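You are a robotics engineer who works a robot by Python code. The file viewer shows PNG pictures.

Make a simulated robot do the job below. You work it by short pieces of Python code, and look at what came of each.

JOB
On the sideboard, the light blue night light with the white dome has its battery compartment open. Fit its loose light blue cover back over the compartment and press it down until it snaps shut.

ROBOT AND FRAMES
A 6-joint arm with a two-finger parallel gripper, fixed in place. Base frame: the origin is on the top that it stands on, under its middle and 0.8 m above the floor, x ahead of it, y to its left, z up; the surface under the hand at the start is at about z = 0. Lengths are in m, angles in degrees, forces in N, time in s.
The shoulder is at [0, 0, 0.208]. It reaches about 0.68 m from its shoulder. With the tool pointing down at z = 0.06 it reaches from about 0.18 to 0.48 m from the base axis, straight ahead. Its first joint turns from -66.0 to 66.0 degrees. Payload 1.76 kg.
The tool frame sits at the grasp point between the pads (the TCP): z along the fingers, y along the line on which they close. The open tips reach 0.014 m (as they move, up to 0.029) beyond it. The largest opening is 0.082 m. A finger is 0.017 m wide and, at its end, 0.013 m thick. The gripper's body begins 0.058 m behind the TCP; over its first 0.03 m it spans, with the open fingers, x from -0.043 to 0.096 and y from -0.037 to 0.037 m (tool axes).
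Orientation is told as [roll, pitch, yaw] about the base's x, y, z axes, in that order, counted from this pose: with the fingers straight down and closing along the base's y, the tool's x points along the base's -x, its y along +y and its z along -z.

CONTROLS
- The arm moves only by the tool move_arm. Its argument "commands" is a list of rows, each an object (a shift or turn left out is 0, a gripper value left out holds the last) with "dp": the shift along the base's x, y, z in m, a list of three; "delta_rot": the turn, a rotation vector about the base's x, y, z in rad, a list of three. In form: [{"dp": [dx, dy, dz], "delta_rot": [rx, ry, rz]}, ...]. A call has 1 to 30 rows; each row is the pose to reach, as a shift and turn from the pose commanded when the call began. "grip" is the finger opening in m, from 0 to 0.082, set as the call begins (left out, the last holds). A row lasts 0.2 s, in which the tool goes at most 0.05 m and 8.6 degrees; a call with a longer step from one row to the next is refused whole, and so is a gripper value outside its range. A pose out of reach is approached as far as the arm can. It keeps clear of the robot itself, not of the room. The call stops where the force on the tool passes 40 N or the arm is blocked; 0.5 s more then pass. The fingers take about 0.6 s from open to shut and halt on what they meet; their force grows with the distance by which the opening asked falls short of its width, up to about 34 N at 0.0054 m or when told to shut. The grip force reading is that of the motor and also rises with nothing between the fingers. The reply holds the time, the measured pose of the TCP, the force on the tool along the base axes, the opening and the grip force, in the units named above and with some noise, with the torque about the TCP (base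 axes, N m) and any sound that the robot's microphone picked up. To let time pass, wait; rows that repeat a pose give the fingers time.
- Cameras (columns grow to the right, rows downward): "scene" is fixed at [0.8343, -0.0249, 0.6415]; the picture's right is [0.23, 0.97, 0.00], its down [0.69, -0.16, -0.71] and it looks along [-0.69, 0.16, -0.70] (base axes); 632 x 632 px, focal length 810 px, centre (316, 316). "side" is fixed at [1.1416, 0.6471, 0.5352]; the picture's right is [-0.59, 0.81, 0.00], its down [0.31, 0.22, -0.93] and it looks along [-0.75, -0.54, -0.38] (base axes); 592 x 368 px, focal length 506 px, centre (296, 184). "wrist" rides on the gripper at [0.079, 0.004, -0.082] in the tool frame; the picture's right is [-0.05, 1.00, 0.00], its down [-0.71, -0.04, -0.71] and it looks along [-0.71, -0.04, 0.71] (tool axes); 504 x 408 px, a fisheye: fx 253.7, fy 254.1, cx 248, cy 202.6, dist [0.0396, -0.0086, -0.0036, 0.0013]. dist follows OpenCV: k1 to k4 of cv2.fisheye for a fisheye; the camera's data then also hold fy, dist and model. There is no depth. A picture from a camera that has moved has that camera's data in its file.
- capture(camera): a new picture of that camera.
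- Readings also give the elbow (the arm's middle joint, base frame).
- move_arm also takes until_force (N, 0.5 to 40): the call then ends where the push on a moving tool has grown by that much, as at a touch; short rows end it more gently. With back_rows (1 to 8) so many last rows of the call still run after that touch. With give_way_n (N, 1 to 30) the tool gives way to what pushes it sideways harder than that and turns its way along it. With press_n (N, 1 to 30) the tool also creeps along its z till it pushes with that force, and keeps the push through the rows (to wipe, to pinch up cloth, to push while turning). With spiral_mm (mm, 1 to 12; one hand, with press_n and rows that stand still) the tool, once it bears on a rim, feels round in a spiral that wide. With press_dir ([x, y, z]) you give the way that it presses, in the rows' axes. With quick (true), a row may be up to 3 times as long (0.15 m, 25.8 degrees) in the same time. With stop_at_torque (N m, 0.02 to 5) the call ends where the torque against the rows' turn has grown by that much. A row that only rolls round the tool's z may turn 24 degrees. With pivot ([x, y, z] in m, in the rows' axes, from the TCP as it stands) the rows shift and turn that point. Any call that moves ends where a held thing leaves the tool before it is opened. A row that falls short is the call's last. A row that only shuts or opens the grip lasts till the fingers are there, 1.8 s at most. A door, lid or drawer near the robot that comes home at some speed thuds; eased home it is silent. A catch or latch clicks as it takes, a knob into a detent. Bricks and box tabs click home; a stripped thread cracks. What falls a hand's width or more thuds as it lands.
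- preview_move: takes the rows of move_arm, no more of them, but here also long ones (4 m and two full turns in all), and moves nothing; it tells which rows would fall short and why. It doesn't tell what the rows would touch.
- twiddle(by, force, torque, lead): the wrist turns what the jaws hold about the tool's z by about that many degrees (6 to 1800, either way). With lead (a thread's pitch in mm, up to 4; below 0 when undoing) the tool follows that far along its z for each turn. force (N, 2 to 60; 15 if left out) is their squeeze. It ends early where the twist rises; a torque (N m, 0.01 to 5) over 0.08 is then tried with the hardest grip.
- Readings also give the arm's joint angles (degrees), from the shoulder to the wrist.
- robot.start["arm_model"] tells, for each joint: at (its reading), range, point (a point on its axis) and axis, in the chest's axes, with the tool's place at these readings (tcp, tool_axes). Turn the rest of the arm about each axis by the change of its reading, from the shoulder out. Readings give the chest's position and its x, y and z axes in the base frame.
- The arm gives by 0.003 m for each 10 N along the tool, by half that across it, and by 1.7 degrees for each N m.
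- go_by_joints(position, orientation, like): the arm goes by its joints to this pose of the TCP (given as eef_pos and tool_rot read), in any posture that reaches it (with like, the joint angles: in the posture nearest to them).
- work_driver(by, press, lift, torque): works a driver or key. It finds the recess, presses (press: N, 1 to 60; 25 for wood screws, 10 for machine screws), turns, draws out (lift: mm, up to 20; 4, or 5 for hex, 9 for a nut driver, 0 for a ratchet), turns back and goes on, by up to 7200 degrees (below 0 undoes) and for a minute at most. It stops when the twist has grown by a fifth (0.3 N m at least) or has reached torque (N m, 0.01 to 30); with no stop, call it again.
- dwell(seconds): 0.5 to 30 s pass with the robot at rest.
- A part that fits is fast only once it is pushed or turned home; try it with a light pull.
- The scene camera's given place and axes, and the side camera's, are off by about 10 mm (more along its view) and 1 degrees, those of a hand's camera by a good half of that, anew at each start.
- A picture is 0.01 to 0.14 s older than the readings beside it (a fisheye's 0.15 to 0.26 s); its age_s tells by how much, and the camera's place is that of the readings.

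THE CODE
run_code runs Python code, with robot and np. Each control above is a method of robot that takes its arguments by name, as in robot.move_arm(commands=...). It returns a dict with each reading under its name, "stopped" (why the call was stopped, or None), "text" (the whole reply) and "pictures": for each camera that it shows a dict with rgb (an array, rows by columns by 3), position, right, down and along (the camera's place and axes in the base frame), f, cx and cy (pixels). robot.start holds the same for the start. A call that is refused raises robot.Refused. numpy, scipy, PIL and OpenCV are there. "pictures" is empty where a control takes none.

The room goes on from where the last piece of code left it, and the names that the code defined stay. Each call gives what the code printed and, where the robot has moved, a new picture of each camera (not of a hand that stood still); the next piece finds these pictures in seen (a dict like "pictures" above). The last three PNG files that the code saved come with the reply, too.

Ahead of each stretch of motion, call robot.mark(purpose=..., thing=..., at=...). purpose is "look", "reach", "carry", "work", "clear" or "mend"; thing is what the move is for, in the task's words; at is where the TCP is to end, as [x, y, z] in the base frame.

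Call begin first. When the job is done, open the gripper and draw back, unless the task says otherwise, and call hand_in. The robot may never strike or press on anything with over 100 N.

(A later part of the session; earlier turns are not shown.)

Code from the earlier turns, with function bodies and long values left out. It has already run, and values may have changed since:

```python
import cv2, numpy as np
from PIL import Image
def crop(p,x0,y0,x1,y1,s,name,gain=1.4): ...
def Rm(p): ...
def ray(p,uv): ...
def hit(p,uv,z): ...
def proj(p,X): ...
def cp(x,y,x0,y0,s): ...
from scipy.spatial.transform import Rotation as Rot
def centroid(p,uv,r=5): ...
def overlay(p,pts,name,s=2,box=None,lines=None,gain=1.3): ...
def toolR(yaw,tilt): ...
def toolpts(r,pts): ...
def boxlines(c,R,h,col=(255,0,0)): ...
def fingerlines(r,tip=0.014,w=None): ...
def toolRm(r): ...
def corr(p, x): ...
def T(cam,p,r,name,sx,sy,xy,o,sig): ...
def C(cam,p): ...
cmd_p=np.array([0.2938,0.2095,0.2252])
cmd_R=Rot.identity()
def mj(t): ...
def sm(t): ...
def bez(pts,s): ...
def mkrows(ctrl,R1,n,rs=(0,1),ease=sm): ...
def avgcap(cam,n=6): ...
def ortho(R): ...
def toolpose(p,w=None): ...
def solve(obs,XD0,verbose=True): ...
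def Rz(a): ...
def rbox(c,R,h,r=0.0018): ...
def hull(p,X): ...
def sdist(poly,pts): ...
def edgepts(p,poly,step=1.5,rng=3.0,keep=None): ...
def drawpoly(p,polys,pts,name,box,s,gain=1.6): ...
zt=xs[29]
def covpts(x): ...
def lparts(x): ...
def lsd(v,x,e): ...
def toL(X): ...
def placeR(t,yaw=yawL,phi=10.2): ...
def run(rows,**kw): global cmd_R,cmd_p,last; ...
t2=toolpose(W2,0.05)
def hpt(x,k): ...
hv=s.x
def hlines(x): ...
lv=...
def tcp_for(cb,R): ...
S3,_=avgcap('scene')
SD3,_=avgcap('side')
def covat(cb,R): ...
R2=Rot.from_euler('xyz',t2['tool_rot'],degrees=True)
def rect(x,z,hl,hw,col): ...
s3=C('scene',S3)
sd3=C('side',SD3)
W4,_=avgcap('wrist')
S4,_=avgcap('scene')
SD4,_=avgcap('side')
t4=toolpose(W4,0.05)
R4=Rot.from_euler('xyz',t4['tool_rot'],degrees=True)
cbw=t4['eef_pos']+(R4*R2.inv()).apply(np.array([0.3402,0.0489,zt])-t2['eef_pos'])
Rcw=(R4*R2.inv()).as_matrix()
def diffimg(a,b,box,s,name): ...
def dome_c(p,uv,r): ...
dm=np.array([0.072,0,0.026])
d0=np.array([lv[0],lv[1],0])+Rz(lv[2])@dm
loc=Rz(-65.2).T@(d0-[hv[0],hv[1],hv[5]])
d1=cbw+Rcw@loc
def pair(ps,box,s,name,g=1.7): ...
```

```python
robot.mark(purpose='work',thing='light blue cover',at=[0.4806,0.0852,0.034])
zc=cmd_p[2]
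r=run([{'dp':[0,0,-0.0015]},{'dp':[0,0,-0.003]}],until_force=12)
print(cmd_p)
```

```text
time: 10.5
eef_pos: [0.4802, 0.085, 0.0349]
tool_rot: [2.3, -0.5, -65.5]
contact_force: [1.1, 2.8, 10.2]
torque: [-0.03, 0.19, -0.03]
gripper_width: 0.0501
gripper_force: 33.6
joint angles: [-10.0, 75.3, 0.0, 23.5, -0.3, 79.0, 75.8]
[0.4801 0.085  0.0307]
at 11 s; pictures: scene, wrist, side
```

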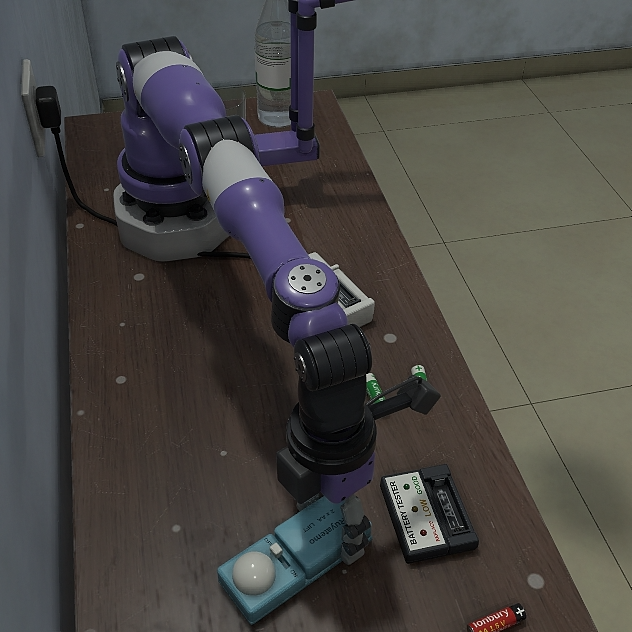

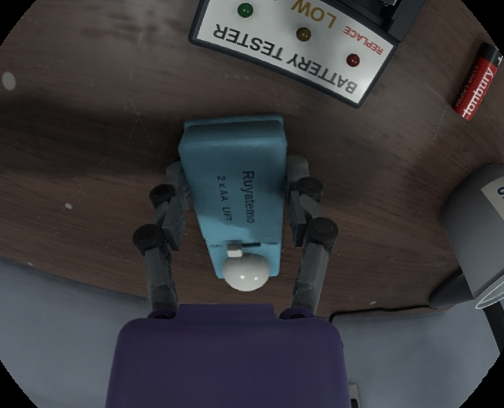

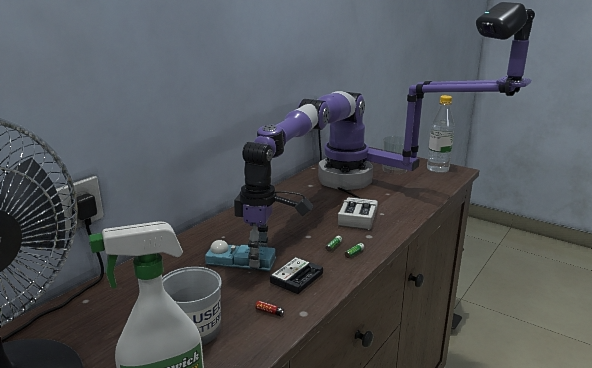

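```python
end=[0.40,0.075,0.15]
robot.mark(purpose='clear',thing='light blue cover',at=end)
r=run([{'dp':[0,0,0.0035]},{'dp':[0,0,0.004]},{'dp':[0,0,0.004]}],grip=0.074)
if r['gripper_width']>0.06:
    rows=mkrows([[0.477,0.0845,0.115],end],cmd_R,7)
    pv=robot.preview_move(commands=rows); print(pv['text'])
    if pv['text'].startswith('every'): r=run(rows)
```

```text
time: 11.4
eef_pos: [0.4797, 0.0848, 0.0343]
tool_rot: [2.2, -0.5, -65.5]
contact_force: [0.5, 0.0, -0.4]
torque: [-0.03, 0.02, 0.0]
gripper_width: 0.0741
gripper_force: 0.6
joint angles: [-10.0, 75.3, 0.0, 23.6, -0.3, 78.8, 75.7]
every row is in reach
time: 13.2
eef_pos: [0.4003, 0.0735, 0.1505]
tool_rot: [2.4, -0.6, -65.6]
contact_force: [-0.8, 1.0, 0.2]
torque: [0.01, -0.02, 0.01]
gripper_width: 0.0741
gripper_force: 0.2
joint angles: [-10.4, 34.4, 0.0, 70.4, -0.1, 72.8, 76.0]
at 13 s; pictures: scene, wrist, side
```

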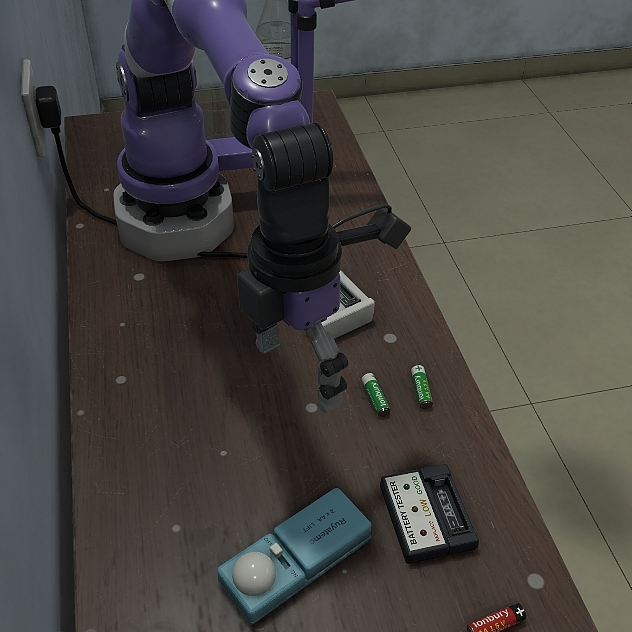

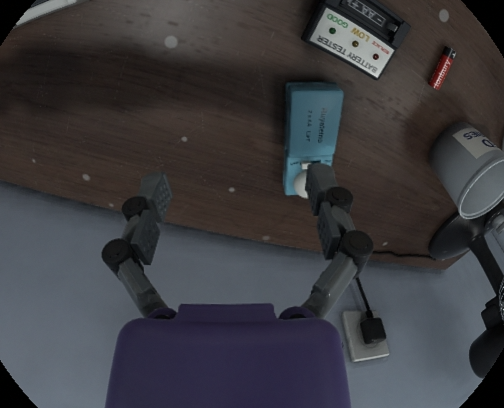

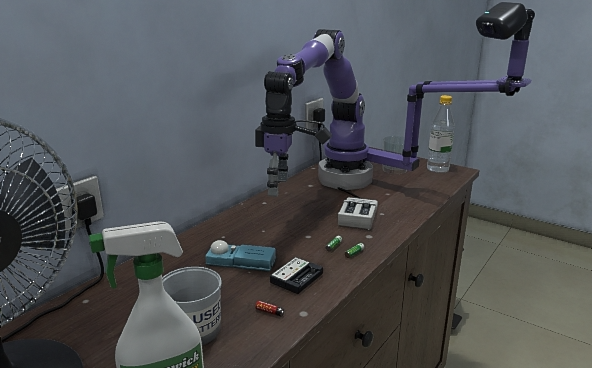

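```python
W5,_=avgcap('wrist'); S5,_=avgcap('scene'); SD5,_=avgcap('side')
home=covat(np.array([hv[0],hv[1],hv[5]]),Rz(-65.4))
drawpoly(C('scene',S5),[hull(C('scene',S5),home)],None,'a.png',(210,478,385,632),7,1.8)
crop(SD5,198,228,290,280,12,'b.png',1.6); crop(W5,265,70,365,205,8,'c.png',1.8)
```

```text
at 13 s; pictures: a.png, b.png, c.png
```

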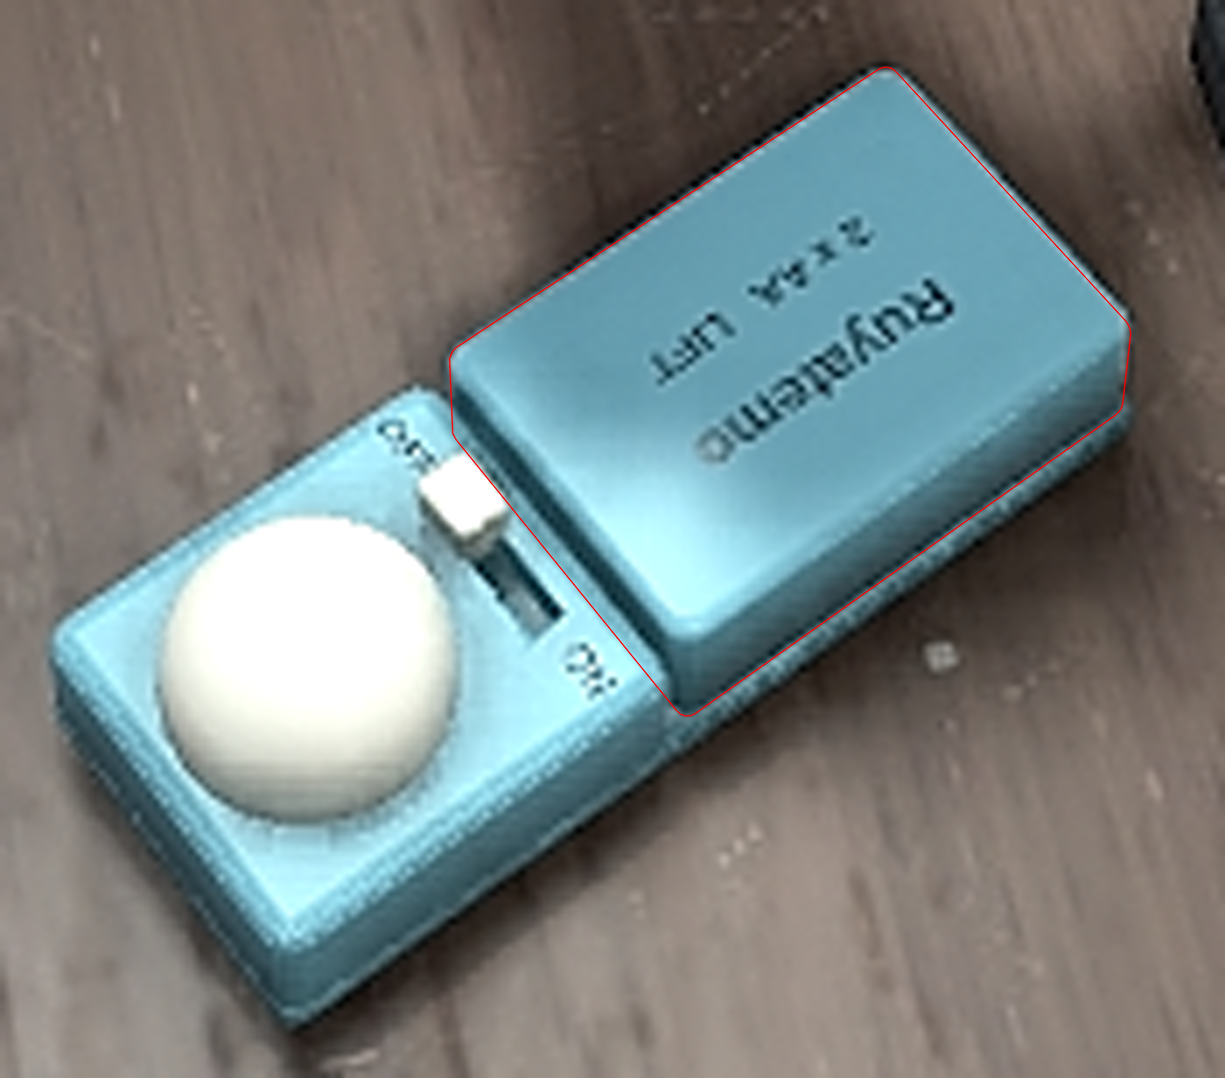

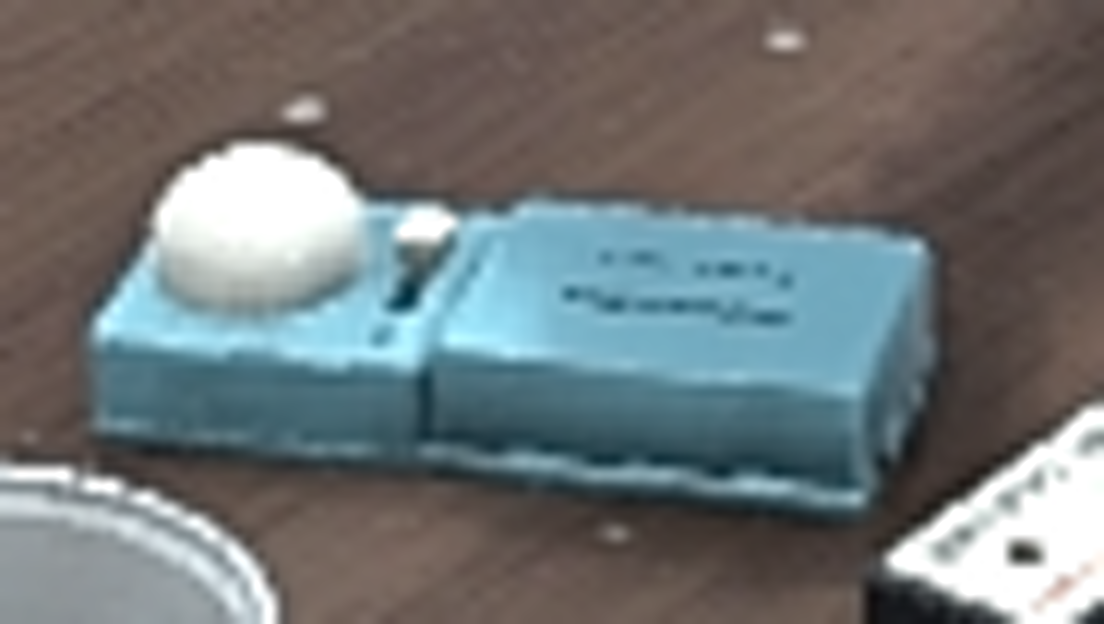

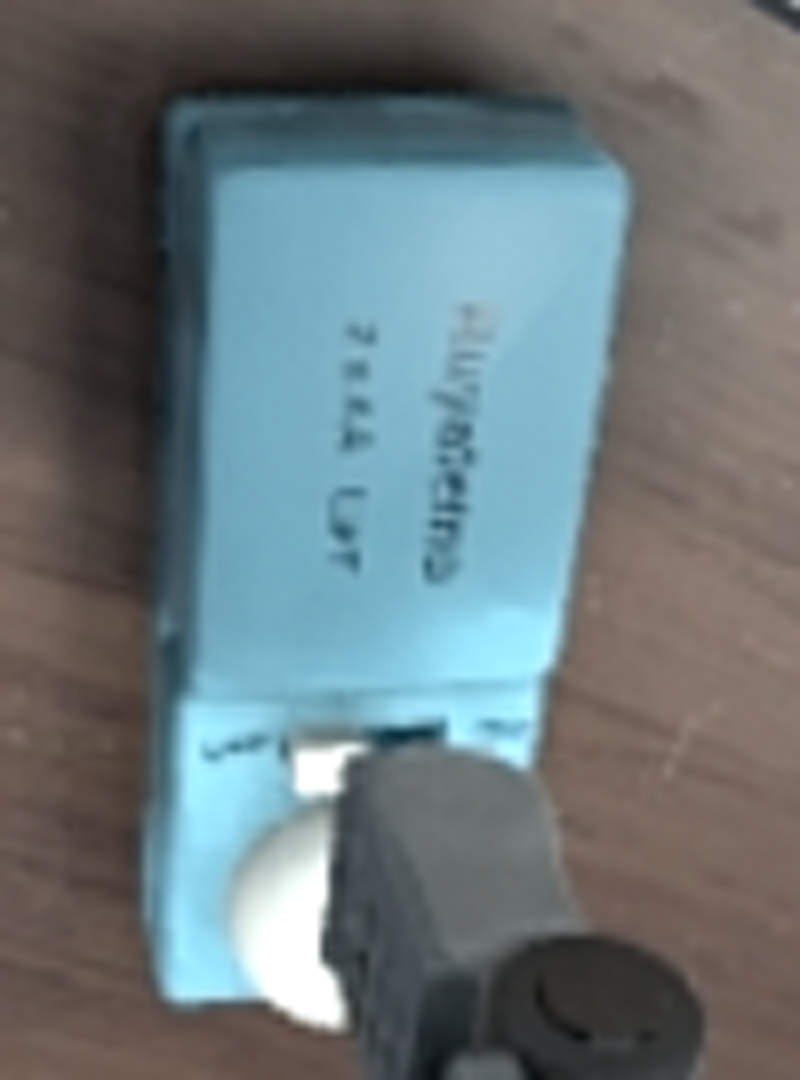

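Request:
hand_in()

```text
Handed in.
```

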